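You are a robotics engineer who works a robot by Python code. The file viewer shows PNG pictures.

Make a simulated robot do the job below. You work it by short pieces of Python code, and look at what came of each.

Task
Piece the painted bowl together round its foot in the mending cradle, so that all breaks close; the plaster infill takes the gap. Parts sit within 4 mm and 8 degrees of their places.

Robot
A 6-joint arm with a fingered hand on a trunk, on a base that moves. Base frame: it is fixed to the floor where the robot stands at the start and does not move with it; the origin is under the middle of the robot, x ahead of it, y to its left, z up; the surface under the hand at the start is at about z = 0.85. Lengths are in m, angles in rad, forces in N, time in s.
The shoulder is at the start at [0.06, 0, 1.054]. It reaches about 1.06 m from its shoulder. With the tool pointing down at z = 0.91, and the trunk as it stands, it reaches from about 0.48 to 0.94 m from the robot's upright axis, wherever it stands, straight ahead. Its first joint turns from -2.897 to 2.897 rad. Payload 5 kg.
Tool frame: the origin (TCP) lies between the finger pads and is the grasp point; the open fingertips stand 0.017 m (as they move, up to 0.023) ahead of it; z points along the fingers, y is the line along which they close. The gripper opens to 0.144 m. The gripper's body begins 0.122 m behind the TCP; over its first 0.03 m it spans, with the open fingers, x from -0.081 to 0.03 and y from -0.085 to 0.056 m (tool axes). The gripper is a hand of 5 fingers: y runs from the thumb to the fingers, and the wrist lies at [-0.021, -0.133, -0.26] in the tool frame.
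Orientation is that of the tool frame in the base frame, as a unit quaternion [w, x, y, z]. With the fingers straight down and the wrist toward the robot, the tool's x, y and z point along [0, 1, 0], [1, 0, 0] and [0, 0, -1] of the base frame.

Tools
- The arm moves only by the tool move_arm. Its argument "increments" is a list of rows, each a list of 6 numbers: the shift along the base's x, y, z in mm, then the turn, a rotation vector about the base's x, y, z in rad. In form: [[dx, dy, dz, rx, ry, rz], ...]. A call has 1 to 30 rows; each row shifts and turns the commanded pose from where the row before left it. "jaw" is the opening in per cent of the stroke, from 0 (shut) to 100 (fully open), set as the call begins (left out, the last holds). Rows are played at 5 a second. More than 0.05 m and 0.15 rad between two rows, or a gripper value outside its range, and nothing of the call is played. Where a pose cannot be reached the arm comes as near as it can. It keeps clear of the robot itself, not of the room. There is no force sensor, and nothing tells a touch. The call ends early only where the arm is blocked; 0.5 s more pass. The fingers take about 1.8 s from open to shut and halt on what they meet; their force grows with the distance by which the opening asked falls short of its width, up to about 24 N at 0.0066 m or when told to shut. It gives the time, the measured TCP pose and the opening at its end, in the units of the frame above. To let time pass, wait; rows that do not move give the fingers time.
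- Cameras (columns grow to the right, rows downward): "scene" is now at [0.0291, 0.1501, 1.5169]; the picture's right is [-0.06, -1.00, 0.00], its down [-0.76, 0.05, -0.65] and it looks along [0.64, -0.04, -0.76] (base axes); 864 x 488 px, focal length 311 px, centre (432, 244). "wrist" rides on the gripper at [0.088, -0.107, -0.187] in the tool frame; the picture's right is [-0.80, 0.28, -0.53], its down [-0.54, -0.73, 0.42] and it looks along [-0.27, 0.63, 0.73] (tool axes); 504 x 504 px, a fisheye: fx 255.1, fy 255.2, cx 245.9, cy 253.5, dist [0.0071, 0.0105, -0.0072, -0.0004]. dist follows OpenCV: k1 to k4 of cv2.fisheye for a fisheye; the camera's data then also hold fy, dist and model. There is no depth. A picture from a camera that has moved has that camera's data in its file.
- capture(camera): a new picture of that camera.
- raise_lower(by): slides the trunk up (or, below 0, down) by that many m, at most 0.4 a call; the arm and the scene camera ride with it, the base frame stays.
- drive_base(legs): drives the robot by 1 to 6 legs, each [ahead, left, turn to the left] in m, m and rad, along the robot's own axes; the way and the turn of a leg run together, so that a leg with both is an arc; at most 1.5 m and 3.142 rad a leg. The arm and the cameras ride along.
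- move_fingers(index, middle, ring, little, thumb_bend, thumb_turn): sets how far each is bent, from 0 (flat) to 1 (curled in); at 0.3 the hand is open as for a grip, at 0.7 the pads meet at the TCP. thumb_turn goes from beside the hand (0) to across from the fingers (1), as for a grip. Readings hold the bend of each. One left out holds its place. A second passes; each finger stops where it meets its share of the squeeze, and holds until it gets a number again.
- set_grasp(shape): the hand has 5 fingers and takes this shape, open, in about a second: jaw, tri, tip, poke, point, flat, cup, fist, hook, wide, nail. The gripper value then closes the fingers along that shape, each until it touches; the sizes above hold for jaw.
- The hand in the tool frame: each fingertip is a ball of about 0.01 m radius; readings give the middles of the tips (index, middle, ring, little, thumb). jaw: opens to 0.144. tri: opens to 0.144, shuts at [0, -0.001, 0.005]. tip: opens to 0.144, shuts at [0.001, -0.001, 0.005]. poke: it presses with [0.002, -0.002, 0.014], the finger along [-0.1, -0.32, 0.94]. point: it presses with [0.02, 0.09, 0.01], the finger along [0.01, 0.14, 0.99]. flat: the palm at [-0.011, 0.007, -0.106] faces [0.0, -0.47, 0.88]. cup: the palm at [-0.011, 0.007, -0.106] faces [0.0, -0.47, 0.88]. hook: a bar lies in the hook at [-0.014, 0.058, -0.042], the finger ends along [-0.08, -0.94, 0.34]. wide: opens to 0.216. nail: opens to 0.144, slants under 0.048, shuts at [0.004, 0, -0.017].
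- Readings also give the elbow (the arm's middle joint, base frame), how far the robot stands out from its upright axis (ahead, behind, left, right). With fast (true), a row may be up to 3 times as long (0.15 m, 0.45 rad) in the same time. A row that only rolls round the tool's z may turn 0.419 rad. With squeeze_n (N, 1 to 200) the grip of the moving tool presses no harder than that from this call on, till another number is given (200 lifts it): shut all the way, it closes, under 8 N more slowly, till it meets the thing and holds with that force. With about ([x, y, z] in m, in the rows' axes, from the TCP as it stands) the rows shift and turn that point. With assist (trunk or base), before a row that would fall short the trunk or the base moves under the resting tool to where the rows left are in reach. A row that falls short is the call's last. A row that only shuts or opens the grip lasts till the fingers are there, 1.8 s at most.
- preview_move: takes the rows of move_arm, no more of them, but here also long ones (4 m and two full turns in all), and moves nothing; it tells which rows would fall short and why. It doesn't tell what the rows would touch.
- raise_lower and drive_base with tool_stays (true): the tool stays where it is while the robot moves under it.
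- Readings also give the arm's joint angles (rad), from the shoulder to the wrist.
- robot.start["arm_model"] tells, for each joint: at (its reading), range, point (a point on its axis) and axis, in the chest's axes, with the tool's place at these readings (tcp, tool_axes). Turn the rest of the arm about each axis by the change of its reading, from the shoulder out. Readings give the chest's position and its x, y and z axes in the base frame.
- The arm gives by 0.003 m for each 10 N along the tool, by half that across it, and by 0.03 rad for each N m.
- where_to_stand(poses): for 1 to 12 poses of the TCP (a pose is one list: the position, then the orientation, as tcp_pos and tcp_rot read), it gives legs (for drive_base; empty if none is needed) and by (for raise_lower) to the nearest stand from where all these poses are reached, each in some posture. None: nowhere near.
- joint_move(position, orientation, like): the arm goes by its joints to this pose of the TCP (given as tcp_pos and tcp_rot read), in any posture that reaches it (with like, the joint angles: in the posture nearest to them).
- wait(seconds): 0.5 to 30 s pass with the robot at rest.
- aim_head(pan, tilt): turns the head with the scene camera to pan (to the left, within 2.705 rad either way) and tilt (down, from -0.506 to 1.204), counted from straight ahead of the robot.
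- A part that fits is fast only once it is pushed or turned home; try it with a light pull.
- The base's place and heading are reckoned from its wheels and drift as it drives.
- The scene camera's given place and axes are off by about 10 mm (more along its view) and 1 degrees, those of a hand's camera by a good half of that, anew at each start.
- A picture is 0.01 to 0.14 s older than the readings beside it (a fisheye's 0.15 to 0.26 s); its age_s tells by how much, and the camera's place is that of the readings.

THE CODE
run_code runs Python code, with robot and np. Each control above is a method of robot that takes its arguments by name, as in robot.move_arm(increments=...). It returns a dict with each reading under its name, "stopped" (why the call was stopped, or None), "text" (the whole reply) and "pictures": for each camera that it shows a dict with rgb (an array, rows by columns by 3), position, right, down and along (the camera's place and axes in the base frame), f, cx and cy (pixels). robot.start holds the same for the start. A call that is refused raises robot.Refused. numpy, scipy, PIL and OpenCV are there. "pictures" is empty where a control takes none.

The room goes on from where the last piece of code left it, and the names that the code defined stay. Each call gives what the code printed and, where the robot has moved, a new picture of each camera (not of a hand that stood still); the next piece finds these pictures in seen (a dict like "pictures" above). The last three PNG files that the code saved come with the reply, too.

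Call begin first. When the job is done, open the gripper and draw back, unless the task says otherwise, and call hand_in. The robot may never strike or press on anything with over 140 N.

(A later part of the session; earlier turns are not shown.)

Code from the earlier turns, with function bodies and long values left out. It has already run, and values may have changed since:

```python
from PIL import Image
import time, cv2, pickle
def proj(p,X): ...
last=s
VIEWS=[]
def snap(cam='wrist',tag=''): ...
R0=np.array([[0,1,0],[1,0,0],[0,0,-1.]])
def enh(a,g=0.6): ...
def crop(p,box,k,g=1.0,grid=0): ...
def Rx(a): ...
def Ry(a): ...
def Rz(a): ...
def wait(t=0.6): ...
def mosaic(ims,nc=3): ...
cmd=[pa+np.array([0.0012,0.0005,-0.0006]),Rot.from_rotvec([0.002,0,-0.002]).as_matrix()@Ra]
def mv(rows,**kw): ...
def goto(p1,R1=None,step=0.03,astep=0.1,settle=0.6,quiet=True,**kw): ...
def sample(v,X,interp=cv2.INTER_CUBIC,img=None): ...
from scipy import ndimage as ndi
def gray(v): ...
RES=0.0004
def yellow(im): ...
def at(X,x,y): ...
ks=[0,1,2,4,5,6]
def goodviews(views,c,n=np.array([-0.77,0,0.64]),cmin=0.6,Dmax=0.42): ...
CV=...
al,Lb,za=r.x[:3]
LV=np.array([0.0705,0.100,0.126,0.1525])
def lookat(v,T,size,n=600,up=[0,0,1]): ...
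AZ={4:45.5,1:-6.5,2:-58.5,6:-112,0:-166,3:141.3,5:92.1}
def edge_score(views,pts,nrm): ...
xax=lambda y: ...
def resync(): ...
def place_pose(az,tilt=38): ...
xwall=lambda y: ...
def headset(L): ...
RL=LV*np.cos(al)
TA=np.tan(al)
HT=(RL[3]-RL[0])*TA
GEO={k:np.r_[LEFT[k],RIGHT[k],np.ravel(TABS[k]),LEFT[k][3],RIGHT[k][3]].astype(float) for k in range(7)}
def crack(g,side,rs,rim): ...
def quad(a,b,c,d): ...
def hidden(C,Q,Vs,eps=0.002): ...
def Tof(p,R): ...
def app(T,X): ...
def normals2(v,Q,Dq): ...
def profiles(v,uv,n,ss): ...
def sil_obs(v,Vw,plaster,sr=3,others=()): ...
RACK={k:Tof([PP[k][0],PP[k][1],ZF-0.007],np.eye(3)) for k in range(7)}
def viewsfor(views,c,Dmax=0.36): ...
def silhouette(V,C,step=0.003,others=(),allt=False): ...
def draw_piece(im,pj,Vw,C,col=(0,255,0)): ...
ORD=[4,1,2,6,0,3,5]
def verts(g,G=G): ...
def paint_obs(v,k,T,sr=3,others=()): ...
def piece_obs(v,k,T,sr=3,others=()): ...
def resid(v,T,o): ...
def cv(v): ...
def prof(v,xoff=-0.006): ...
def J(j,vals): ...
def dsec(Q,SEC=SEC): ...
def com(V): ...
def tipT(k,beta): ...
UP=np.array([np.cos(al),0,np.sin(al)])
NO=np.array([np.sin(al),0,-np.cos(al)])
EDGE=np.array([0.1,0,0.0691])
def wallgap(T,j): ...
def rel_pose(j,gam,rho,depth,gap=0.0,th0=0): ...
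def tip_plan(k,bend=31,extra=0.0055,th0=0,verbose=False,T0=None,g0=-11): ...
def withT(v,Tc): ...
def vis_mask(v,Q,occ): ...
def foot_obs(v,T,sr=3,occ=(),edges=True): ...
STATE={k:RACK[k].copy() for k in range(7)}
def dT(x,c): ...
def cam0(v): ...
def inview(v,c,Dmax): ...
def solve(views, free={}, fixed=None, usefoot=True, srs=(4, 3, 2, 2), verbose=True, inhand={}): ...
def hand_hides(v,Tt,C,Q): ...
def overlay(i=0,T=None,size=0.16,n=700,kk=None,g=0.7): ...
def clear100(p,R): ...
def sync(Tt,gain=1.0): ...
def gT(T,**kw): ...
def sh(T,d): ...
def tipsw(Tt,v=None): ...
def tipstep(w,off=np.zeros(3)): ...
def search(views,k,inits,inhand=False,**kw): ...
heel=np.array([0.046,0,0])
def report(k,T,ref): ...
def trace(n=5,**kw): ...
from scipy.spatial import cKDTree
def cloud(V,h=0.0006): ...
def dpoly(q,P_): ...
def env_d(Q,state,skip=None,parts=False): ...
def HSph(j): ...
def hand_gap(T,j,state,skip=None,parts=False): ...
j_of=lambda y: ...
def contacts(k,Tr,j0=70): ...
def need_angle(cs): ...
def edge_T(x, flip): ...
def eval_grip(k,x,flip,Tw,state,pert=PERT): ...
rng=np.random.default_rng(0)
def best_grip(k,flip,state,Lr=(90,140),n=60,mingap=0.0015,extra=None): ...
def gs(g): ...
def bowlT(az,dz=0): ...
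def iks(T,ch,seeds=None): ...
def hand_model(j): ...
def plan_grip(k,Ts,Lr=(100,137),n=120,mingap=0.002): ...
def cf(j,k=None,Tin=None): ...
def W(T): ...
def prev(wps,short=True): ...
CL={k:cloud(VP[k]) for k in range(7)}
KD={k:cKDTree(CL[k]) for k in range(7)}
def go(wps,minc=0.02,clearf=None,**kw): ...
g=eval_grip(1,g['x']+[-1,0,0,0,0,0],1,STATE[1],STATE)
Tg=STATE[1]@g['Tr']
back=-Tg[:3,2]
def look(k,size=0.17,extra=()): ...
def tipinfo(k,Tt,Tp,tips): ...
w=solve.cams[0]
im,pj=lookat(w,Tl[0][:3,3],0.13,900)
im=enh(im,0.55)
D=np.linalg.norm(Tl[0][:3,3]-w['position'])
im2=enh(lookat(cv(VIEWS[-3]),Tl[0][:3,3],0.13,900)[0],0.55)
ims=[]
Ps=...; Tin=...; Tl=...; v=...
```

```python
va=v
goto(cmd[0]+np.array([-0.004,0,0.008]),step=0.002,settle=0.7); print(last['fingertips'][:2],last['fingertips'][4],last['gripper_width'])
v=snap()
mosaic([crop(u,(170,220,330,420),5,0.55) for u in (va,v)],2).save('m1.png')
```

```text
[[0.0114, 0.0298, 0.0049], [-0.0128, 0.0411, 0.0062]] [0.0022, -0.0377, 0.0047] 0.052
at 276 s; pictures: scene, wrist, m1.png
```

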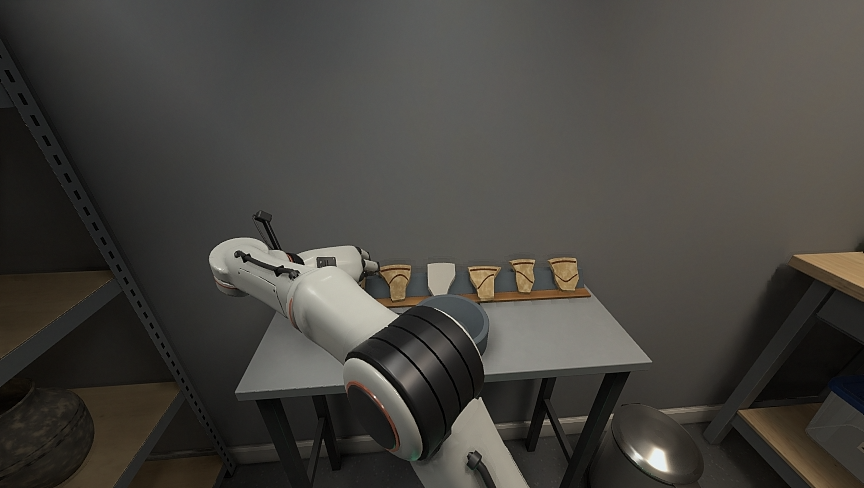

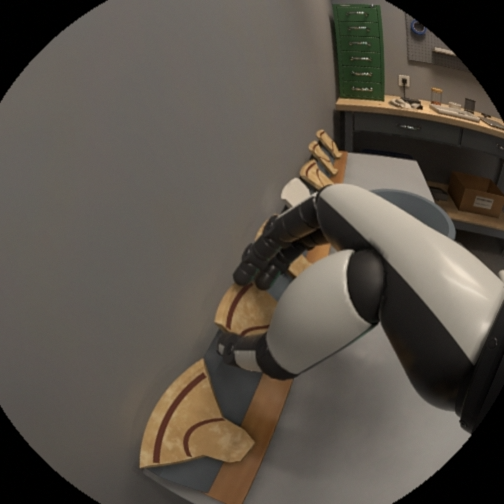

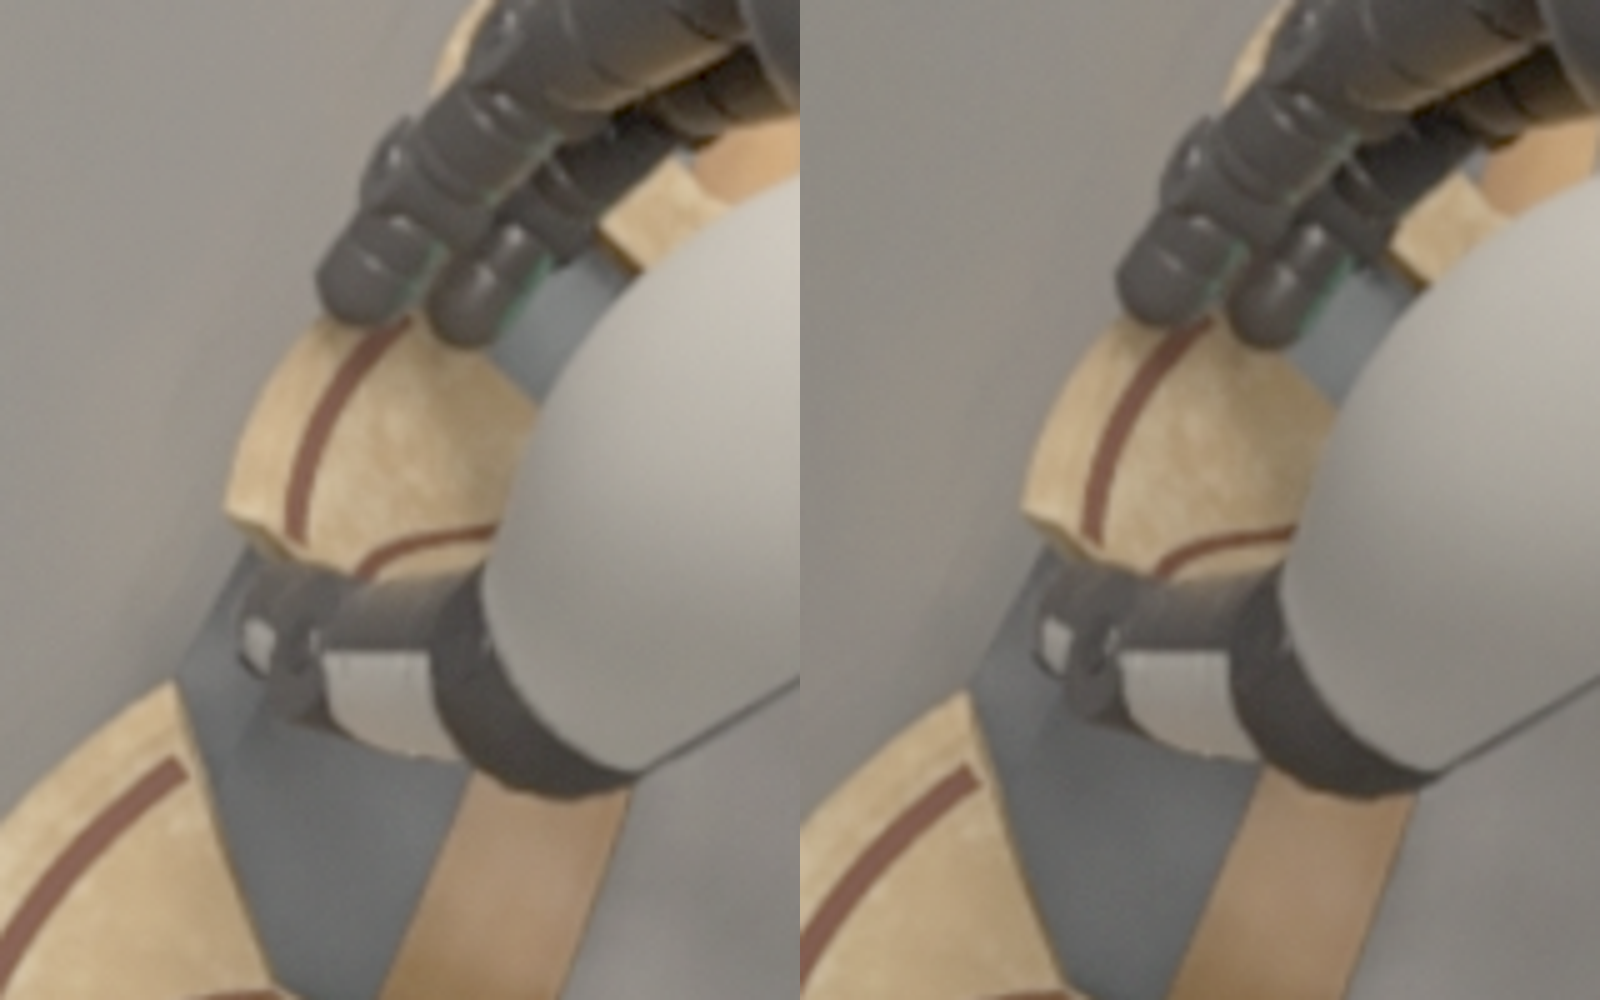

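```python
for a,b,d in zip(ORD,ORD[1:]+ORD[:1],[-1.3,2.3,1.0,0.7,-0.5,1.2,-0.5]): GEO[a][13]=GEO[a][7]+d; GEO[b][12]=GEO[b][3]+d
VP={k:verts(GEO[k]) for k in range(7)}; CL={k:cloud(VP[k]) for k in range(7)}; KD={k:cKDTree(CL[k]) for k in range(7)}
a_=(np.arange(330)-165)*RES; b_=0.112+(130-np.arange(260))*RES; A_,B_=np.meshgrid(a_,b_); GL=np.hypot(A_,B_); GT=-np.arctan2(A_,B_)/np.cos(al)
GX=np.stack([GL*np.cos(al)*np.cos(GT),GL*np.cos(al)*np.sin(GT),0.005+(GL-LV[0])*np.sin(al)],-1)
GN=np.stack([-np.sin(al)*np.cos(GT),-np.sin(al)*np.sin(GT),np.cos(al)+0*GT],-1)
TEX={}
for k in ks:
    X=app(RACK[k],GX.reshape(-1,3)).reshape(GX.shape); idx=goodviews(CV,X[130,165],cmin=0.72,Dmax=0.3) or goodviews(CV,X[130,165])
    I=np.median([(lambda a:a-cv2.GaussianBlur(a,(0,0),40))(sample(CV[i],X,img=gray(CV[i]))) for i in idx],0).astype(np.float32)
    rr=(GL*np.cos(al)).clip(RL[0],0.1); rs=np.linspace(RL[0],0.1,40)
    ins=(GT<np.interp(rr,rs,crack(GEO[k],0,rs,0.1)))&(GT>np.interp(rr,rs,crack(GEO[k],1,rs,0.1)))&(GL>LV[0])&(GL<LV[3]); ins=ndi.binary_erosion(ins,iterations=2)
    m=ndi.binary_erosion(ins,iterations=4); m[:24]=0; m[-24:]=0; m[:,:24]=0; m[:,-24:]=0
    Is=cv2.GaussianBlur(I,(0,0),1.5); gy,gx=np.gradient(Is); w_=ndi.binary_erosion(ins,iterations=2)
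    Sxx,Sxy,Syy=[ndi.uniform_filter(q*w_,23) for q in (gx*gx,gx*gy,gy*gy)]; lam=(Sxx+Syy)/2-np.sqrt(((Sxx-Syy)/2)**2+Sxy**2); lam*=m; pts=[]
    for _ in range(26):
        y,x=np.unravel_index(lam.argmax(),lam.shape)
        if lam[y,x]<=0: break
        pts.append((x,y)); lam[max(0,y-17):y+18,max(0,x-17):x+18]=0
    TEX[k]=(I,ins,pts); print(k,idx,len(pts))
def patch_obs(v,k,T,others=(),sr=6):
    E=(np.zeros((0,3)),np.zeros((0,2)),np.zeros((0,2)),np.zeros(0))
    if k not in TEX: return E
    I0,ins,pts=TEX[k]; X=app(T,GX.reshape(-1,3)).reshape(GX.shape); d=v['position']-X; D=np.linalg.norm(d,axis=2); cs=np.sum(d*(GN@T[:3,:3].T),2)/D
    if cs[130,165]<0.2 or D[130,165]>0.5: return E
    col=sample(v,X,img=v.setdefault('f32',v['rgb'].astype(np.float32))); I=np.log(col[...,1].clip(0)+8); good=ndi.binary_erosion((yellow(col)>0.27)&(col[...,0]>35),iterations=3)&ins
    vis=~hidden(v['position'],np.array([X[y,x] for x,y in pts]),others); out=[[],[],[],[]]; h=12
    sg=max(0.8,0.6*D[130,165]/v['f']/RES*min(2,1/np.sqrt(cs[130,165]))); I0s=cv2.GaussianBlur(I0,(0,0),sg); Is=cv2.GaussianBlur(I,(0,0),1.0); gy,gx=np.gradient(I0s)
    yy_,xx_=np.mgrid[-h:h+1,-h:h+1]
    for (x,y),vi in zip(pts,vis):
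        sl=np.s_[y-h:y+h+1,x-h:x+h+1]; m=good[sl]
        if not vi or cs[y,x]<0.3 or m.sum()<0.85*ins[sl].sum() or m.sum()<300: continue
        t=I0s[sl][m]; B=np.c_[np.ones(m.sum()),xx_[m],yy_[m]]; Pn=np.linalg.pinv(B); hp=lambda a:a-B@(Pn@a); t=hp(t); Jx,Jy=hp(gx[sl][m]),hp(gy[sl][m]); dd=np.zeros(2)
        for it in range(6):
            s_=hp(ndi.map_coordinates(Is,[y+yy_[m]+dd[1],x+xx_[m]+dd[0]],order=1)); gn=max(s_@t/(t@t),0.4); Jm=np.c_[Jx,Jy]*gn; e=s_-gn*t; dd=dd-np.linalg.lstsq(Jm,e,rcond=None)[0].clip(-2,2)
        nc=s_@t/np.linalg.norm(s_)/np.linalg.norm(t)
        if nc<0.8 or np.abs(dd).max()>sr: continue
        cov=np.linalg.inv(Jm.T@Jm)*e.var()*25; uv=proj(v,np.array([at(X,x+dd[0],y+dd[1]),X[y,x],X[y,x+1],X[y+1,x]])); A=(uv[2:]-uv[1]).T; lam,vec=np.linalg.eigh(A@cov@A.T)
        for i in (0,1): out[0].append(GX[y,x]); out[1].append(uv[0]); out[2].append(vec[:,i]); out[3].append(np.sqrt(lam[i]+0.12**2))
    return tuple(np.array(o) for o in out) if out[0] else E
_po=piece_obs
def piece_obs(v,k,T,sr=3,others=()):
    o=_po(v,k,T,sr,others)
    if sr<=3: o=tuple(np.concatenate([a,b]) for a,b in zip(o,patch_obs(v,k,T,others)))
    return o
for u in (VIEWS[-6],va,v):
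    if u['cam']!='wrist': continue
    Tl,Ps=solve([u],inhand={1:(np.linalg.inv(g['Tr']),0.005,0.1)},srs=(6,4,3,2,2))
    report(1,solve.Tw[0][1],RACK[1]); tipinfo(1,Tl[0],solve.Tw[0][1],u['tips'])
Tin=Ps[1]; Image.fromarray(overlay(0,Tl[0][:3,3],0.15,800)).save('m1.png')
```

```text
0 [10, 11] 26
1 [9, 10, 11, 12] 26
2 [8, 9, 12, 13] 26
4 [6, 7, 15, 16] 26
5 [6, 16, 17, 20] 26
6 [17, 18, 19] 26
obs [(0, 0, 148, 0.5), (0, 2, 21, 0.6), (0, 3, 50, 0.3), (0, 1, 116, 0.4)]
cam corr [[0.4, -2.6, -0.7, 2.9, 0.3, -2.3]]
piece 1 shift mm [ 0.3  0.5 -0.3] turn deg [ 0.5 -0.1 -0. ] sd [0.2 0.3 0.5 0.3 0.4 0.2]
k 1 heel shift [ 0.1  0.2 -0.2] turn deg [ 0.3 -0.2  0.2] rim [0.6034 0.3108 0.9311] minz 0.8617
idx dist 14.8 at r 93.8 az -18.7 z 69.6 n(tool) [-0.08 -0.99 -0.06] h over inner -5.4
mid dist 14.8 at r 79.7 az -25.3 z 51.6 n(tool) [-0.03 -1.   -0.08] h over inner -6.7
th dist 16.7 at r 81.5 az 28.5 z 52.9 n(tool) [-0.2   0.98 -0.06] h over inner -8.7
obs [(0, 0, 154, 0.5), (0, 2, 33, 0.5), (0, 3, 58, 0.4), (0, 1, 70, 0.4)]
cam corr [[-0.5, -2.1, -0.5, 2.0, 0.4, -1.2]]
piece 1 shift mm [-5.1 -0.4  2.7] turn deg [ 9.6 -1.9  4. ] sd [0.5 0.5 0.8 0.5 0.8 0.3]
k 1 heel shift [-8.   5.   3.8] turn deg [9.3 2.8 3.5] rim [0.5991 0.3083 0.9315] minz 0.8624
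idx dist 10.0 at r 93.8 az -12.4 z 69.6 n(tool) [-0.34 -0.12  0.93] h over inner 9.2
mid dist 7.9 at r 84.6 az -22.7 z 57.8 n(tool) [-0.02 -0.47  0.88] h over inner 6.2
th dist 5.4 at r 85.9 az 26.5 z 55.0 n(tool) [-0.27  0.96  0.08] h over inner -5.2
obs [(0, 0, 154, 0.5), (0, 2, 18, 0.6), (0, 3, 51, 0.3), (0, 1, 72, 0.4)]
cam corr [[-0.6, -3.2, -0.8, 2.5, 0.5, -2.3]]
piece 1 shift mm [-5.3 -0.4  3.9] turn deg [ 8.8 -1.7  4.4] sd [0.5 0.5 0.9 0.6 0.8 0.3]
k 1 heel shift [-10.8   5.1   9.4] turn deg [9.1 2.6 2.7] rim [0.596  0.3078 0.9373] minz 0.8682
idx dist 10.7 at r 93.8 az -12.2 z 69.6 n(tool) [-0.34 -0.12  0.93] h over inner 9.8
mid dist 9.1 at r 84.6 az -22.7 z 57.8 n(tool) [ 0.02 -0.4   0.91] h over inner 7.5
th dist 6.2 at r 85.9 az 26.5 z 55.7 n(tool) [-0.31  0.95  0.07] h over inner -5.0
at 276 s; pictures: m1.png
```

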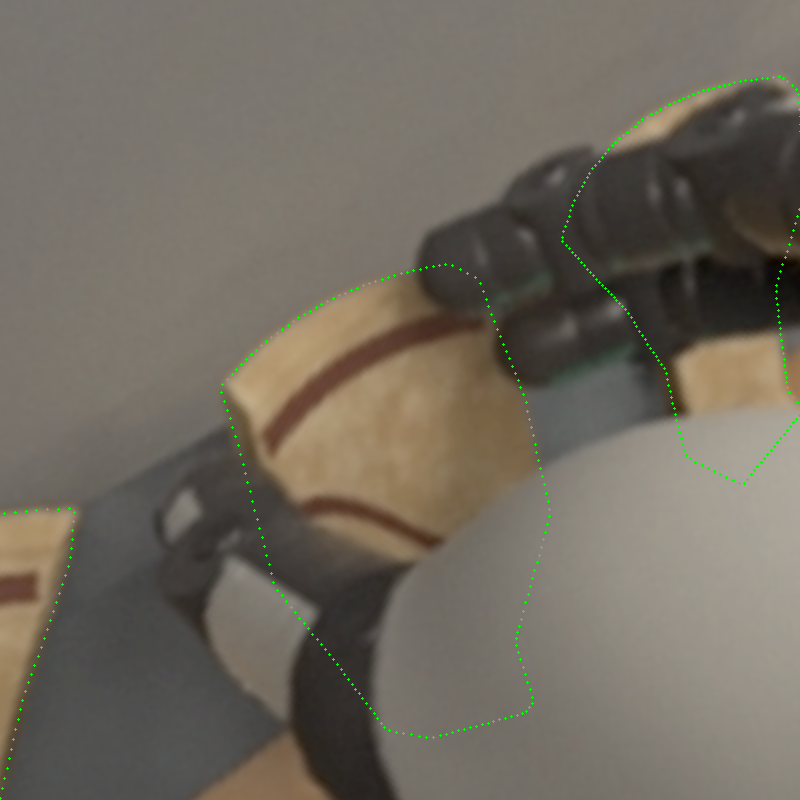

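```python
def pinch_T(th,s_,rho,pit=0,thumb_out=False):
    # pinch of the wall at azimuth th (deg), s_ mm down the slope from the rim, hand swung by rho about the closing axis
    R=Ry(38)@Rx(rho)@R0
    if thumb_out: R=R@Rz(180)
    R=R@Rx(pit); c=EDGE-s_/1000*UP-NO*0.0025
    return Tof([0,0,0],Rz(th))@Tof(c-R[:,2]*0.005,R)
def pinch_margin(k,Tr):
    # least distance of the three contact points from the outline of the piece (mm)
    Q=app(Tr,np.array([[0.0123,0,0.0057],[-0.0125,0,0.0057],[0,0,0.004]])); L=LV[0]+(np.hypot(Q[:,0],Q[:,1])-RL[0])*np.cos(al)+(Q[:,2]-0.005)*np.sin(al); th=np.arctan2(Q[:,1],Q[:,0]); r=np.hypot(Q[:,0],Q[:,1]).clip(RL[0],0.0999)
    return 1000*min((LV[3]-L).min(),((crack(GEO[k],0,r,0.1)-th)*r).min(),((th-crack(GEO[k],1,r,0.1))*r).min())
def self_gap(k,Tr,j):
    S=HSph(j); S=S[S[:,2]<-0.03]; return (KD[k].query(app(Tr,S[:,:3]))[0]-S[:,3]).min()
t0=time.time()
for k in range(7):
    for side in (1,-1):
        st={m:T for m,T in STATE.items() if (m>=k if side>0 else m<=k)}; res=[]
        for to in (False,True):
            for rho in range(20,101,10):
                for th in range(6,28,2):
                    for s_ in (8,11,14,18,22,27):
                        for pit in (-8,0,8):
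                            Tr=pinch_T(side*th,s_,-side*rho,pit,to); mg=pinch_margin(k,Tr)
                            if mg<4: continue
                            T=st[k]@Tr
                            if wallgap(T,12)<-0.004: continue
                            res.append((round(hand_gap(T,12,st,k)*1000,1),to,rho,side*th,s_,pit,round(mg,1),round(self_gap(k,Tr,4)*1000,1)))
        res.sort(reverse=True); print(k,side,len(res),res[:2],[r for r in res if r[5]==0][:1],round(time.time()-t0))
```

```text
0 1 103 [(np.float64(-17.6), False, 80, 16, 22, -8, np.float64(6.4), np.float64(19.8)), (np.float64(-18.0), False, 70, 22, 22, -8, np.float64(4.1), np.float64(25.1))] [(np.float64(-22.0), False, 80, 22, 22, 0, np.float64(5.9), np.float64(24.6))] 1
0 -1 204 [(np.float64(-15.6), False, 60, -14, 18, -8, np.float64(4.2), np.float64(20.2)), (np.float64(-15.6), False, 60, -16, 18, -8, np.float64(4.2), np.float64(20.8))] [(np.float64(-21.6), False, 60, -18, 18, 0, np.float64(4.2), np.float64(18.2))] 3
1 1 79 [(np.float64(-17.6), False, 80, 16, 22, -8, np.float64(6.4), np.float64(24.8)), (np.float64(-18.0), False, 70, 22, 22, -8, np.float64(6.5), np.float64(29.4))] [(np.float64(-22.0), False, 80, 22, 22, 0, np.float64(6.2), np.float64(28.3))] 4
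1 -1 162 [(np.float64(-15.6), False, 60, -14, 18, -8, np.float64(4.2), np.float64(27.2)), (np.float64(-15.6), False, 60, -16, 18, -8, np.float64(4.2), np.float64(28.8))] [(np.float64(-21.6), False, 60, -18, 18, 0, np.float64(4.2), np.float64(29.8))] 5
2 1 80 [(np.float64(-17.6), False, 80, 16, 22, -8, np.float64(6.4), np.float64(18.3)), (np.float64(-18.4), False, 80, 18, 22, -8, np.float64(6.4), np.float64(19.4))] [(np.float64(-25.9), False, 90, 14, 27, 0, np.float64(11.1), np.float64(10.3))] 6
2 -1 211 [(np.float64(-15.0), False, 50, -18, 22, -8, np.float64(4.7), np.float64(24.4)), (np.float64(-15.6), False, 60, -14, 18, -8, np.float64(4.2), np.float64(23.8))] [(np.float64(-21.7), False, 60, -18, 18, 0, np.float64(4.2), np.float64(24.9))] 7
3 1 59 [(np.float64(-17.6), False, 80, 16, 22, -8, np.float64(6.4), np.float64(26.8)), (np.float64(-18.4), False, 80, 18, 22, -8, np.float64(6.4), np.float64(28.3))] [(np.float64(-24.5), False, 80, 20, 27, 0, np.float64(6.9), np.float64(28.4))] 8
3 -1 263 [(np.float64(-12.2), False, 50, -20, 18, -8, np.float64(5.4), np.float64(26.4)), (np.float64(-14.0), False, 60, -20, 18, -8, np.float64(4.2), np.float64(27.1))] [(np.float64(-18.7), False, 70, -24, 22, 0, np.float64(5.2), np.float64(29.6))] 10
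4 1 86 [(np.float64(-23.9), False, 90, 22, 27, -8, np.float64(7.3), np.float64(29.1)), (np.float64(-24.0), False, 80, 22, 27, -8, np.float64(5.3), np.float64(29.2))] [(np.float64(-25.7), False, 90, 24, 27, 0, np.float64(4.4), np.float64(30.3))] 10
4 -1 197 [(np.float64(-21.7), False, 60, -10, 18, -8, np.float64(4.2), np.float64(20.1)), (np.float64(-23.0), False, 60, -12, 18, -8, np.float64(4.2), np.float64(20.7))] [(np.float64(-24.8), False, 60, -14, 27, 0, np.float64(4.5), np.float64(17.9))] 11
5 1 31 [(np.float64(-21.4), False, 80, 14, 27, -8, np.float64(5.5), np.float64(22.8)), (np.float64(-24.2), False, 90, 14, 22, -8, np.float64(6.1), np.float64(27.1))] [(np.float64(-26.0), False, 90, 14, 27, 0, np.float64(7.1), np.float64(24.9))] 12
5 -1 94 [(np.float64(-22.3), False, 70, -8, 22, -8, np.float64(7.2), np.float64(22.8)), (np.float64(-23.6), False, 70, -10, 22, -8, np.float64(7.1), np.float64(23.7))] [(np.float64(-26.5), False, 70, -12, 27, 0, np.float64(5.5), np.float64(25.2))] 13
6 1 86 [(np.float64(-17.6), False, 80, 16, 22, -8, np.float64(6.4), np.float64(22.2)), (np.float64(-18.4), False, 80, 18, 22, -8, np.float64(6.4), np.float64(24.3))] [(np.float64(-22.1), False, 80, 22, 22, 0, np.float64(4.1), np.float64(27.5))] 14
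6 -1 190 [(np.float64(-15.6), False, 60, -14, 18, -8, np.float64(4.2), np.float64(25.1)), (np.float64(-15.6), False, 60, -16, 18, -8, np.float64(4.2), np.float64(26.6))] [(np.float64(-21.7), False, 60, -18, 18, 0, np.float64(4.2), np.float64(27.0))] 15
at 276 s; pictures: none, as the robot has not moved
```

```python
sync(Tl[0])
Tt=sh(RACK[1],[-0.0005,0,0.001])@np.linalg.inv(Tin); print(hand_gap(Tt,42,STATE,1,True),hand_gap(Tt,55,STATE,1,True))
gT(sh(Tt,[-0.002,0,0.005]),step=0.003,astep=0.03); v=snap(); Tl,Ps=solve([v],inhand={1:(Tin,0.002,0.03)}); sync(Tl[0]); Tin=Ps[1]; report(1,solve.Tw[0][1],RACK[1])
Tt=sh(RACK[1],[-0.0003,0,0.0007])@np.linalg.inv(Tin)
gT(Tt,step=0.002,astep=0.03)
v=snap(); Tl,Ps=solve([v],inhand={1:(Tin,0.002,0.03)},verbose=False); report(1,solve.Tw[0][1],RACK[1])
mv([[0]*6],jaw=56); wait(0.8); print(last['fingertips'])
v=snap(); Tl,Ps=solve([v],free={1:(RACK[1],0.004,0.08)},srs=(6,4,3,2)); sync(Tl[0]); report(1,Ps[1],RACK[1]); STATE[1]=Ps[1]
Image.fromarray(overlay(0,Tl[0][:3,3],0.15,800)).save('m1.png')
```

```text
sync [ 0.2 -0.  -0.9] [1. 2. 1.]
{'rack': 2.8, 0: 4.4, 2: 13.7} {'rack': 0.6, 0: 0.2, 2: 9.7}
obs [(0, 0, 143, 0.5), (0, 2, 9, 0.2), (0, 3, 41, 0.4), (0, 1, 72, 0.5)]
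cam corr [[0.9, -2.4, -0.1, 1.5, -0.6, -3.2]]
piece 1 shift mm [-0.3 -0.2  0.4] turn deg [-0.2  1.6 -0.5] sd [0.5 0.5 0.8 0.6 0.8 0.3]
sync [-0.5 -0.6  1.1] [ 3.  2. -1.]
k 1 heel shift [-2.1 -0.8  5.9] turn deg [-0.2 -1.3  0.6] rim [0.5998 0.3108 0.9382] minz 0.8675
k 1 heel shift [-0.5  0.5  1.1] turn deg [-0.2 -0.6  0.2] rim [0.6023 0.3117 0.9327] minz 0.8629
[[0.0119, 0.0497, 0.005], [-0.0122, 0.0507, 0.0045], [-0.0349, -0.0094, -0.0793], [-0.0504, -0.0119, -0.0879], [0.0001, -0.0527, 0.0048]]
obs [(0, 0, 130, 0.8), (0, 2, 11, 0.3), (0, 3, 40, 0.3), (0, 1, 115, 0.6)]
cam corr [[1.1, -2.3, -0.3, 0.9, -0.2, -4.3]]
piece 1 shift mm [ 0.4 -0.7 -0.8] turn deg [0.3 0.4 1.4] sd [0.3 0.5 0.6 0.3 0.5 0.2]
sync [0.1 0.5 0.1] [-5.  0. -2.]
k 1 heel shift [ 0.1 -1.  -0.6] turn deg [0.3 0.4 1.4] rim [0.6041 0.3108 0.93  ] minz 0.8613
at 283 s; pictures: scene, wrist, m1.png
```

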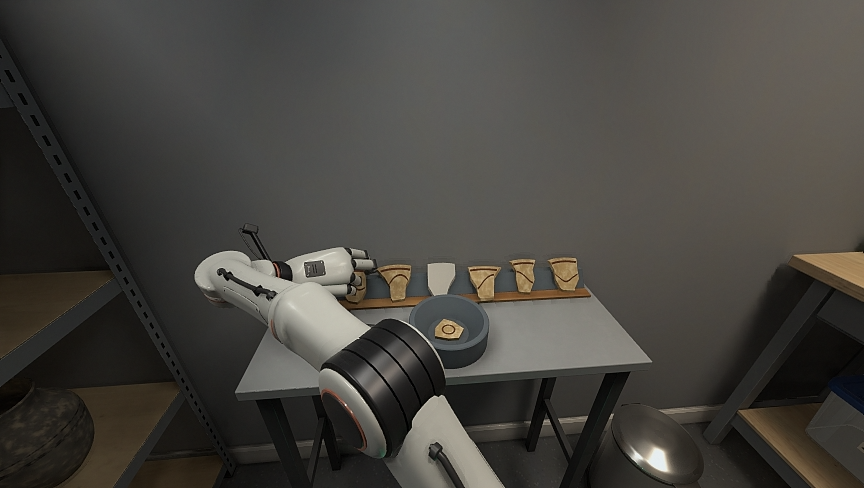

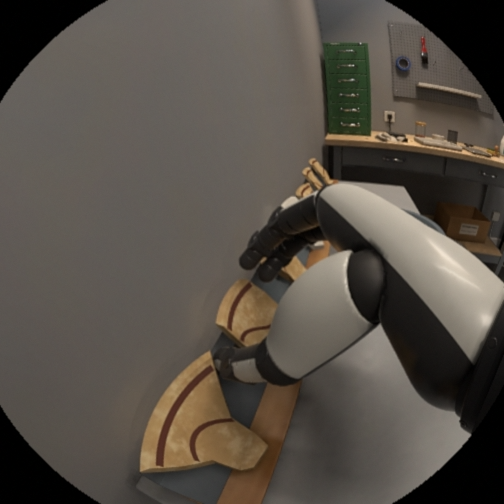

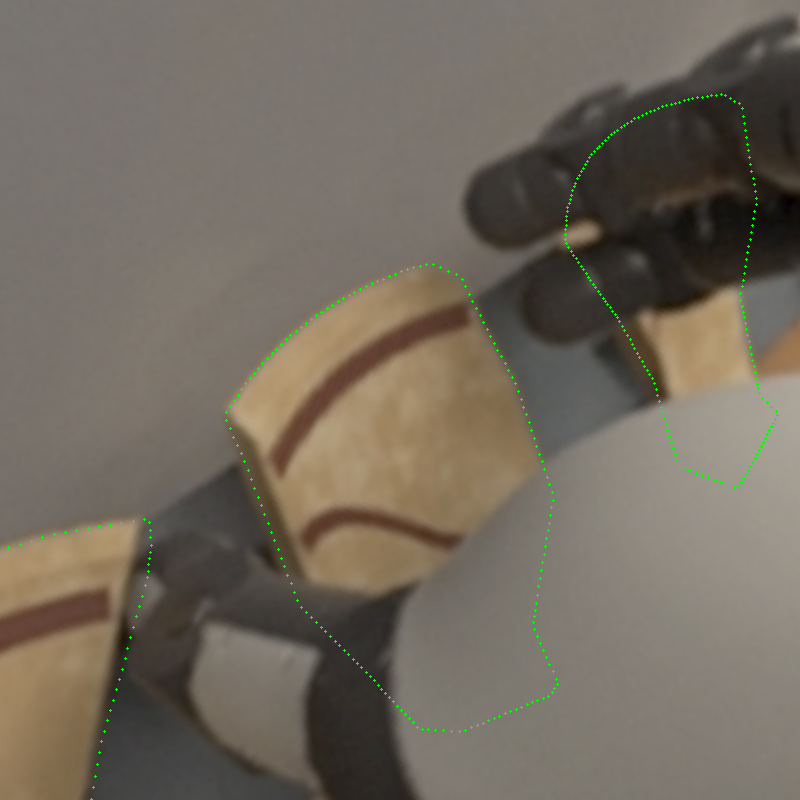

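```python
goto(cmd[0]+np.array([0,-0.002,0])-cmd[1][:,2]*0.012,step=0.004,settle=0); goto(cmd[0]-cmd[1][:,2]*0.02,step=0.01)
v=snap(); Tl,Ps=solve([v],free={1:(STATE[1],0.002,0.03),0:(STATE[0],0.002,0.03)}); sync(Tl[0]); report(1,Ps[1],RACK[1]); report(0,Ps[0],RACK[0])
def plan_grip(k,Ts,Lr=(100,137),n=120,mingap=0.0012,rmax=0.088,flip=1):
    ex=lambda g:8*max(0,4-1000*hand_gap(Ts@g['Tr'],g['jo']-1,STATE,k))+0.5*max(0,8-g['x'][3])+6000*max(0,max(np.hypot(*c[0][:2]) for c in g['cs'])-rmax)+25*max(0,max((g['Tr'][:3,:3].T@c[1])[2] for c in g['cs'])+0.15)
    g=best_grip(k,flip,STATE,n=n,Lr=Lr,extra=ex,mingap=mingap); showg(k,g,Ts); return g
def showg(k,g,Ts):
    print(k,gs(g),hand_gap(STATE[k]@g['Tr'],g['jo'],STATE,k,True),'| stage',hand_gap(Ts@g['Tr'],g['jo']-1,STATE,k,True))
    for p,n_,y in g['cs']: print('   contact r %.1f az %.1f z %.1f'%(np.hypot(*p[:2])*1000,np.degrees(np.arctan2(p[1],p[0])),p[2]*1000),'n(tool)',(g['Tr'][:3,:3].T@n_).round(2),'y %.1f'%(y*1000))
gg=[plan_grip(1,bowlT(AZ[1])) for _ in range(3)]
```

```text
obs [(0, 2, 6, 0.8), (0, 1, 150, 0.4)]
cam corr [[-0.3, -0.5, 0.3, -0.7, 0.2, -0.6]]
piece 1 shift mm [-1.   1.5  0.5] turn deg [-0.2  0.2  0.3] sd [0.6 0.7 0.8 0.2 0.3 0.2]
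piece 0 shift mm [0. 0. 0.] turn deg [0. 0. 0.] sd [2.  2.  2.  1.7 1.7 1.7]
sync [-1.8  1.7 -0.1] [-2. -1.  4.]
k 1 heel shift [-1.   0.3 -0. ] turn deg [0.1 0.6 1.7] rim [0.6033 0.3126 0.9305] minz 0.8619
k 0 heel shift [0. 0. 0.] turn deg [0. 0. 0.] rim [0.6023 0.4282 0.9311] minz 0.862
1 flip 1 x [134.2   5.2  -7.2   7.9   1.3   3.5] ang 10/11 gap 1.2 jc 50 dy -1.0 {'wall': 29.9, 'rack': 2.0, 0: 4.5, 2: 1.2} | stage {'cradle': 4.8}
   contact r 93.8 az -18.7 z 69.6 n(tool) [-0.09 -0.98 -0.17] y 45.1
   contact r 80.1 az -25.1 z 52.1 n(tool) [-0.04 -1.   -0.04] y 46.1
   contact r 82.1 az 28.2 z 54.7 n(tool) [-0.19  0.98 -0.03] y 46.6
1 flip 1 x [135.5   4.1  -6.5   2.1  -0.4   3.4] ang 11/14 gap 1.5 jc 50 dy -1.1 {'rack': 1.8, 0: 2.3, 2: 1.5} | stage {'cradle': 4.8}
   contact r 93.8 az -18.7 z 69.6 n(tool) [-0.18 -0.98 -0.07] y 44.8
   contact r 80.6 az -24.8 z 52.8 n(tool) [-0.03 -0.98 -0.18] y 45.9
   contact r 84.2 az 27.2 z 54.9 n(tool) [-0.18  0.98 -0.09] y 46.3
1 flip 1 x [135.2   4.6  -7.    4.8  -0.    3.5] ang 10/11 gap 1.4 jc 50 dy -1.0 {'rack': 1.9, 0: 3.0, 2: 1.4} | stage {'cradle': 4.7}
   contact r 93.8 az -18.7 z 69.6 n(tool) [-0.18 -0.98 -0.08] y 45.0
   contact r 80.6 az -24.8 z 52.8 n(tool) [-0.04 -1.   -0.09] y 45.9
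   contact r 83.6 az 27.5 z 54.8 n(tool) [-0.18  0.98 -0.06] y 46.4
at 285 s; pictures: scene, wrist
```

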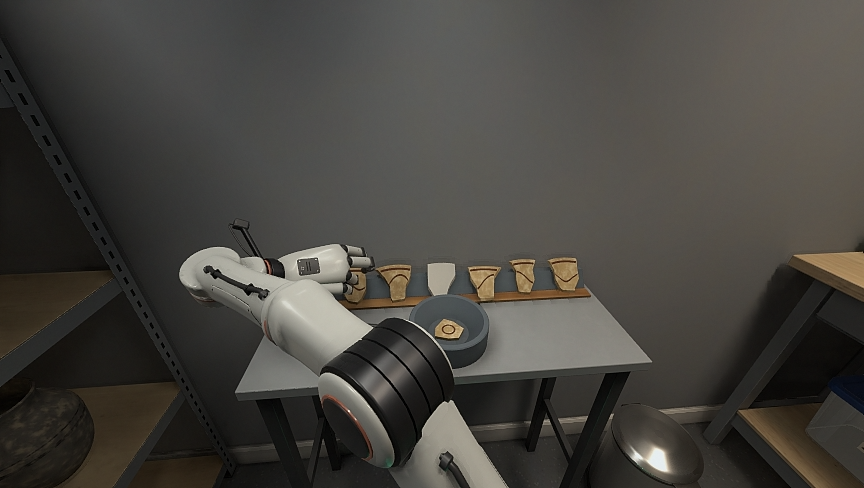

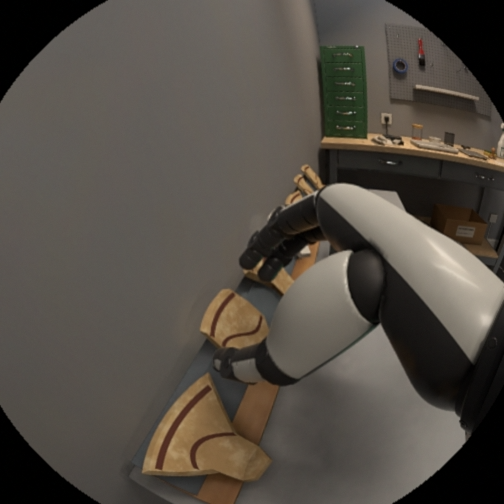

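```python
inits=[RACK[0]@dT(np.r_[dx,0,dz,0,np.radians(a),0],heel) for dx,dz,a in [(-0.015,0,12),(-0.022,0,16),(-0.028,0,19),(-0.034,-0.003,20),(-0.04,-0.012,15)]]
Tb=search([v],0,inits); STATE[0]=Tb; report(0,Tb,RACK[0])
goto(cmd[0]+[-0.04,0,0.05],step=0.02); v2=snap()
Tl,Ps=solve([v,v2],free={0:(Tb,0.003,0.05),1:(STATE[1],0.002,0.03)}); report(0,Ps[0],RACK[0]); report(1,Ps[1],RACK[1]); STATE.update(Ps); sync(Tl[1])
mosaic([overlay(i,np.array([0.55,0.38,0.89]),0.26,800) for i in (0,1)],2).save('m1.png')
```

```text
score 126
k 0 heel shift [-29.8   9.1   0.3] turn deg [ 0.2 18.2 -2.9] rim [0.5913 0.4338 0.9111] minz 0.8623
obs [(0, 2, 6, 0.5), (0, 0, 133, 0.3), (0, 1, 150, 0.5), (1, 2, 137, 0.7), (1, 0, 139, 0.3), (1, 1, 127, 0.4)]
cam corr [[-0.7, -1.2, 0.6, -0.2, 0.0, -0.6], [-0.2, -1.2, 0.6, -2.4, -0.7, -0.9]]
piece 0 shift mm [-1.1  0.4  0.1] turn deg [-0.1  0.1  0. ] sd [0.4 0.3 0.5 0.5 0.3 0.3]
piece 1 shift mm [-1.3  0.8  0.7] turn deg [-0.3  0.2  0.3] sd [0.3 0.4 0.5 0.2 0.2 0.2]
k 0 heel shift [-31.    9.4   0.5] turn deg [ 0.1 18.3 -2.9] rim [0.5902 0.4343 0.9111] minz 0.8625
k 1 heel shift [-1.3 -0.5  0.2] turn deg [0.  0.6 1.7] rim [0.6029 0.3119 0.9307] minz 0.8622
sync [ 0.4 -1.2 -0.7] [-0.  1. -1.]
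at 287 s; pictures: scene, wrist, m1.png
```

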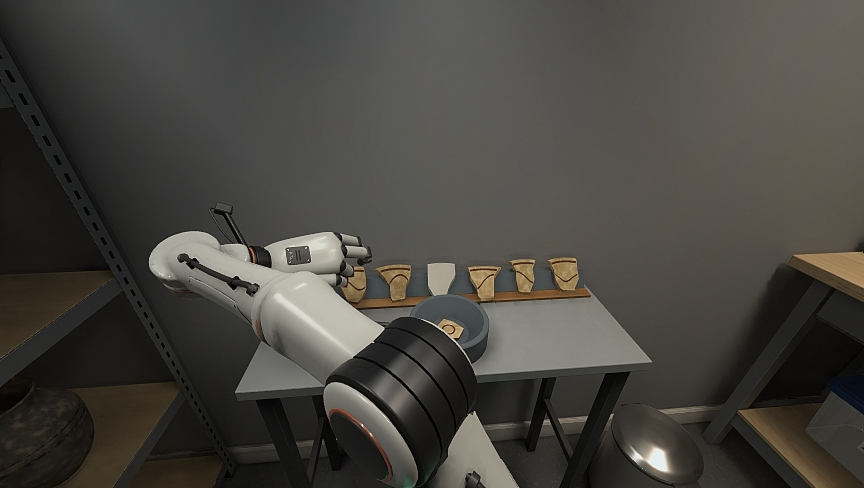

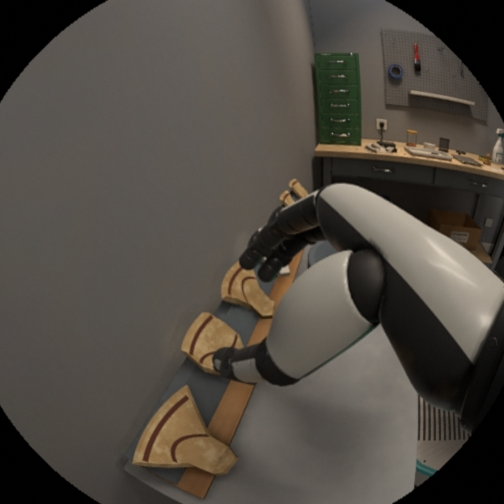

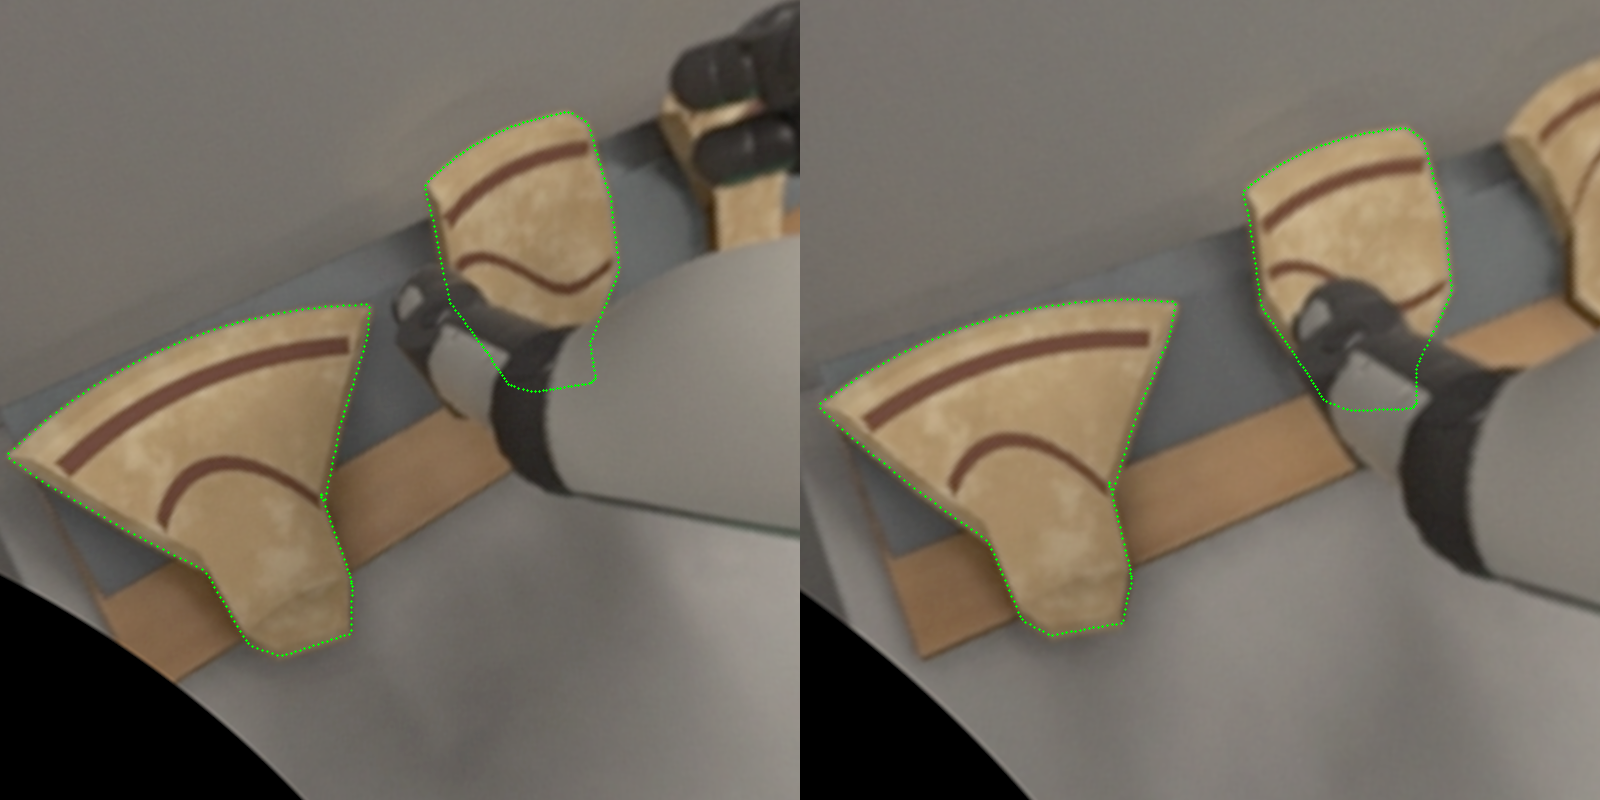

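```python
def depth_of(g):
    # how far each ball's middle lies beyond the top edge, along the fingers (mm)
    out=[]
    for (p,n_,y),c in zip(g['cs'],[[0.0123,1,0.0057],[-0.0125,1,0.0057],[0,-1,0.004]]):
        r=np.hypot(*p[:2]); top=np.r_[p[:2],0.005+np.clip((r-RL[0])*TA,0,HT)]; out.append(1000*(c[2]-app(np.linalg.inv(g['Tr']),top)[2]))
    return np.array(out)
def plan_grip(k,Tw,st,Lr=(80,137),n=100,mingap=0.001,rmax=0.089,flip=1,want=3.5,Ts=None):
    st=dict(st); st[k]=Tw
    def ex(g):
        c=6000*max(0,max(np.hypot(*c[0][:2]) for c in g['cs'])-rmax)+6*max(0,want-depth_of(g).min())+0.2*max(0,5-g['x'][3])
        return c+(0 if Ts is None else 4*max(0,2-1000*hand_gap(Ts@g['Tr'],g['jo']-1,st,k)))
    g=best_grip(k,flip,st,n=n,Lr=Lr,extra=ex,mingap=mingap)
    print(k,gs(g),'depth',depth_of(g).round(1),'r',[round(np.hypot(*c[0][:2])*1000) for c in g['cs']],hand_gap(Tw@g['Tr'],g['jo'],st,k,True)); return g
def best_grip(k,flip,state,Lr=(90,140),n=60,mingap=0.0015,extra=None):
    def cost(g):
        if g is None: return 999
        if 'c' not in g: g['c']=g['ang']+15*max(0,(mingap-g['gap'])*1000)+0.12*abs(g['x'][0]-113)+0.5*abs(g['dy'])+0.1*abs(g['x'][2])+(extra(g) if extra else 0)
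        return g['c']
    pop=[eval_grip(k,[rng.uniform(*Lr),rng.uniform(-4,8),rng.uniform(-25,25),rng.uniform(-8,12),rng.uniform(-5,5),0],flip,state[k],state) for _ in range(n)]
    pop=sorted([g for g in pop if g],key=cost)[:5]
    for it in range(n*3):
        g=pop[it%len(pop)]; x=g['x']+rng.normal(size=6)*[3,1.2,4,3,2,0]*(1 if it<2*n else 0.4); x[0]=np.clip(x[0],*Lr); h=eval_grip(k,x,flip,state[k],state)
        if cost(h)<cost(g): pop[it%len(pop)]=h
        if it==2*n: pop=sorted(pop,key=cost)[:2]
    return min(pop,key=cost)
def slid(k,d):
    a=np.degrees(np.arctan2(0.039,0.0305)-np.arctan2(0.039,0.0305+d)); return RACK[k]@dT(np.r_[-d,0,0,0,np.radians(a),0],heel)
t0=time.time()
for k in range(7):
    for fl in (1,0):
        if k not in (0,4): plan_grip(k,STATE[k],{},flip=fl,n=60)
        plan_grip(k,STATE[k] if k in (0,4) else slid(k,0.018),{},flip=fl,n=60)
    print(round(time.time()-t0))
```

```text
0 flip 1 x [109.8   0.1   1.    0.6   0.3   1.9] ang 34/34 gap 1.6 jc 58 dy 15.3 depth [10.   4.7  6.3] r [87, 69, 79] {'table': 21.0, 'rack': 1.6}
0 flip 0 x [97.6 -1.1 -1.3  3.9  1.6  0.9] ang 31/33 gap 1.3 jc 46 dy -13.3 depth [3.8 9.4 5.9] r [58, 78, 70] {'table': 15.3, 'rack': 1.3}
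7
1 flip 1 x [117.    7.2  -0.7  10.4   0.1   2.7] ang 9/17 gap 1.3 jc 51 dy -0.6 depth [ 1.2 -1.3  0.7] r [82, 68, 78] {'rack': 1.3}
1 flip 1 x [90.5  1.  -3.9 -2.4 -2.7 -2.4] ang 21/22 gap 1.1 jc 46 dy 4.1 depth [4.2 6.  4.7] r [72, 61, 64] {'table': 15.8, 'rack': 1.1}
1 flip 0 x [127.9   2.7  -3.4   5.1   2.9   2.9] ang 9/13 gap 0.9 jc 52 dy 2.8 depth [3.9 4.  3.5] r [78, 90, 84] {'rack': 0.9}
1 flip 0 x [115.1   4.2  13.5   0.6   1.7   2.1] ang 16/20 gap 1.0 jc 56 dy -4.4 depth [3.8 2.1 2.9] r [78, 89, 70] {'table': 28.1, 'rack': 1.3}
13
2 flip 1 x [128.    7.   -2.1  -0.   -1.9   4.7] ang 40/41 gap 0.6 jc 59 dy 3.6 depth [-1.1 -0.7  4.5] r [91, 78, 91] {'rack': 0.6, 'cradle': 11.0}
2 flip 1 x [85.7  1.4 -0.  10.3 -4.7 -2.5] ang 13/20 gap 0.6 jc 35 dy 7.1 depth [ 6.2 -0.6  2.7] r [70, 48, 57] {'table': 13.4, 'rack': 1.4, 'cradle': 2.4}
2 flip 0 x [109.8   5.7 -23.5  -3.5   4.9  -8.5] ang 35/35 gap 1.2 jc 48 dy 2.3 depth [-3.7 -3.4  3. ] r [53, 73, 88] {'table': 20.6, 'rack': 1.8}
2 flip 0 x [86.6 -0.2  2.3  3.2  4.3  0.3] ang 10/14 gap 0.1 jc 37 dy -8.5 depth [1.9 4.5 4.6] r [49, 71, 58] {'table': 12.5, 'rack': 0.4, 'cradle': 14.0}
24
3 flip 1 x [129.5   3.2   3.8   8.   -4.3  -2.5] ang 8/14 gap 1.1 jc 53 dy -1.2 depth [4.  2.  4.8] r [91, 78, 87] {'rack': 1.6, 'cradle': 1.2}
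3 flip 1 x [120.8   6.2  -5.8   1.1  -1.2  -2.2] ang 15/19 gap 1.0 jc 54 dy 2.9 depth [1.3 2.3 0.5] r [90, 78, 75] {'rack': 1.0, 'cradle': 1.2}
3 flip 0 x [117.    7.   -2.6   6.7  -0.4  -2.4] ang 4/7 gap 0.6 jc 53 dy 1.4 depth [0.4 1.6 0.4] r [67, 82, 78] {'rack': 0.6}
3 flip 0 x [104.6   4.8 -10.7   3.    0.1  -2.4] ang 11/18 gap 1.1 jc 56 dy 4.2 depth [4.4 3.8 3.4] r [62, 73, 78] {'table': 18.1, 'rack': 1.3, 'cradle': 20.3}
29
4 flip 1 x [90.6 -1.7 -9.6  6.3 -3.1 -1.9] ang 18/18 gap 1.1 jc 39 dy 7.2 depth [7.2 5.  5.9] r [74, 58, 59] {'table': 13.1, 'rack': 1.1, 'cradle': 17.7}
4 flip 0 x [90.8 -0.5  1.7  3.2  3.4  1.1] ang 13/13 gap 1.1 jc 45 dy -12.4 depth [3.1 7.1 5.7] r [54, 75, 62] {'table': 17.7, 'rack': 1.3, 'cradle': 21.3}
34
5 flip 1 x [110.3   7.8  -6.3   6.6   0.5  -0.5] ang 29/38 gap 0.9 jc 36 dy 3.2 depth [-1.3 -4.1 -5.3] r [83, 64, 67] {'rack': 0.9}
5 flip 1 x [101.6   2.    6.3 -10.1   1.4   0.2] ang 6/10 gap 1.1 jc 37 dy -2.8 depth [1.  4.3 0.4] r [69, 61, 66] {'table': 15.1, 'rack': 1.1}
5 flip 0 x [123.9   3.  -10.6   2.2   6.   -0.8] ang 31/33 gap 0.7 jc 41 dy -0.6 depth [-1.9  0.5  3.8] r [66, 89, 89] {'rack': 1.2}
5 flip 0 x [94.6  1.9 -7.   0.5  1.5 -0.4] ang 11/13 gap 1.0 jc 36 dy 1.6 depth [2.6 2.3 2. ] r [54, 66, 63] {'table': 13.4, 'rack': 1.1}
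43
6 flip 1 x [101.8   9.2  -0.4   0.1  -0.4  -0.7] ang 15/23 gap 1.4 jc 46 dy 0.1 depth [-2.  -0.4 -3. ] r [73, 62, 66] {'table': 27.5, 'rack': 1.4}
6 flip 1 x [97.   3.1 -4.6  2.1 -2.  -0.7] ang 6/8 gap 1.7 jc 48 dy 1.7 depth [3.5 4.5 4.3] r [75, 62, 65] {'table': 21.4, 'rack': 1.8}
6 flip 0 x [122.8   3.5 -10.9  -1.9   5.5   0.6] ang 24/28 gap 0.8 jc 52 dy -1.4 depth [1.  0.9 4.4] r [67, 88, 88] {'rack': 1.3}
6 flip 0 x [89.2  2.2  0.6 -0.4  1.1 -1.8] ang 19/22 gap 1.3 jc 49 dy -5.2 depth [4.4 4.4 5.5] r [58, 70, 63] {'table': 13.6, 'rack': 1.4}
49
at 287 s; pictures: none, as the robot has not moved
```

```python
def nb_gap(Tg,j,k):
    S=HSph(j); d=env_d(app(Tg,S[:,:3]),STATE,k,True); return min((v_-S[:,3]).min() for m,v_ in d.items() if m not in('rack',))
def plan2(k,Lr,Ts=None,n=90,want=2,rmax=0.088,mingap=0.0006,flip=1):
    def ex(g):
        c=6000*max(0,max(np.hypot(*c[0][:2]) for c in g['cs'])-rmax)+5*max(0,want-depth_of(g).min())+0.2*max(0,5-g['x'][3])+10*max(0,3-1000*nb_gap(STATE[k]@g['Tr'],g['jo'],k))
        return c+(0 if Ts is None else 4*max(0,2-1000*hand_gap(Ts@g['Tr'],g['jo']-1,STATE,k)))
    g=best_grip(k,flip,STATE,n=n,Lr=Lr,extra=ex,mingap=mingap); showg(k,g,Ts if Ts is not None else bowlT(118,0.005)); print('   depth',depth_of(g).round(1),'cost',round(g['c'],1)); return g
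gg=[plan2(1,(108,130),bowlT(AZ[1])) for _ in range(3)]; g=min(gg,key=lambda g:g['c'])
```

```text
1 flip 1 x [130.    5.6  -9.    7.6   1.3   3.5] ang 13/14 gap 0.7 jc 50 dy -0.2 {'rack': 1.2, 0: 3.2, 2: 1.6} | stage {'cradle': 0.3}
   contact r 92.5 az -19.3 z 67.9 n(tool) [-0.01 -0.99 -0.15] y 46.2
   contact r 78.5 az -26.0 z 50.0 n(tool) [-0.01 -1.   -0.04] y 46.4
   contact r 78.7 az 29.9 z 50.3 n(tool) [-0.23  0.97 -0.04] y 47.3
   depth [1.5 0.4 0.4] cost 72.2
1 flip 1 x [118.9   8.4  -3.5   4.4  -0.7   2.8] ang 13/22 gap 1.7 jc 51 dy -0.1 {'rack': 1.7, 0: 4.8, 2: 3.0} | stage {'cradle': -6.4}
   contact r 83.8 az -23.1 z 56.8 n(tool) [-0.11 -0.98  0.19] y 46.3
   contact r 70.6 az -29.2 z 39.9 n(tool) [ 0.09 -0.98  0.19] y 46.4
   contact r 77.5 az 30.5 z 46.3 n(tool) [0.1  0.98 0.17] y 47.3
   depth [-2.  -1.9 -0.3] cost 76.4
1 flip 1 x [118.1   6.9  -3.2   4.1  -1.    2.8] ang 6/13 gap 0.4 jc 51 dy -0.1 {'rack': 0.4, 0: 3.7, 2: 3.2} | stage {'cradle': -8.0}
   contact r 83.3 az -23.4 z 56.2 n(tool) [-0.1  -0.99  0.06] y 46.5
   contact r 70.2 az -29.4 z 39.3 n(tool) [ 0.09 -0.99  0.05] y 46.6
   contact r 77.5 az 30.5 z 44.6 n(tool) [0.02 0.99 0.12] y 47.5
   depth [-0.6 -0.5  1.5] cost 70.4
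at 287 s; pictures: none, as the robot has not moved
```

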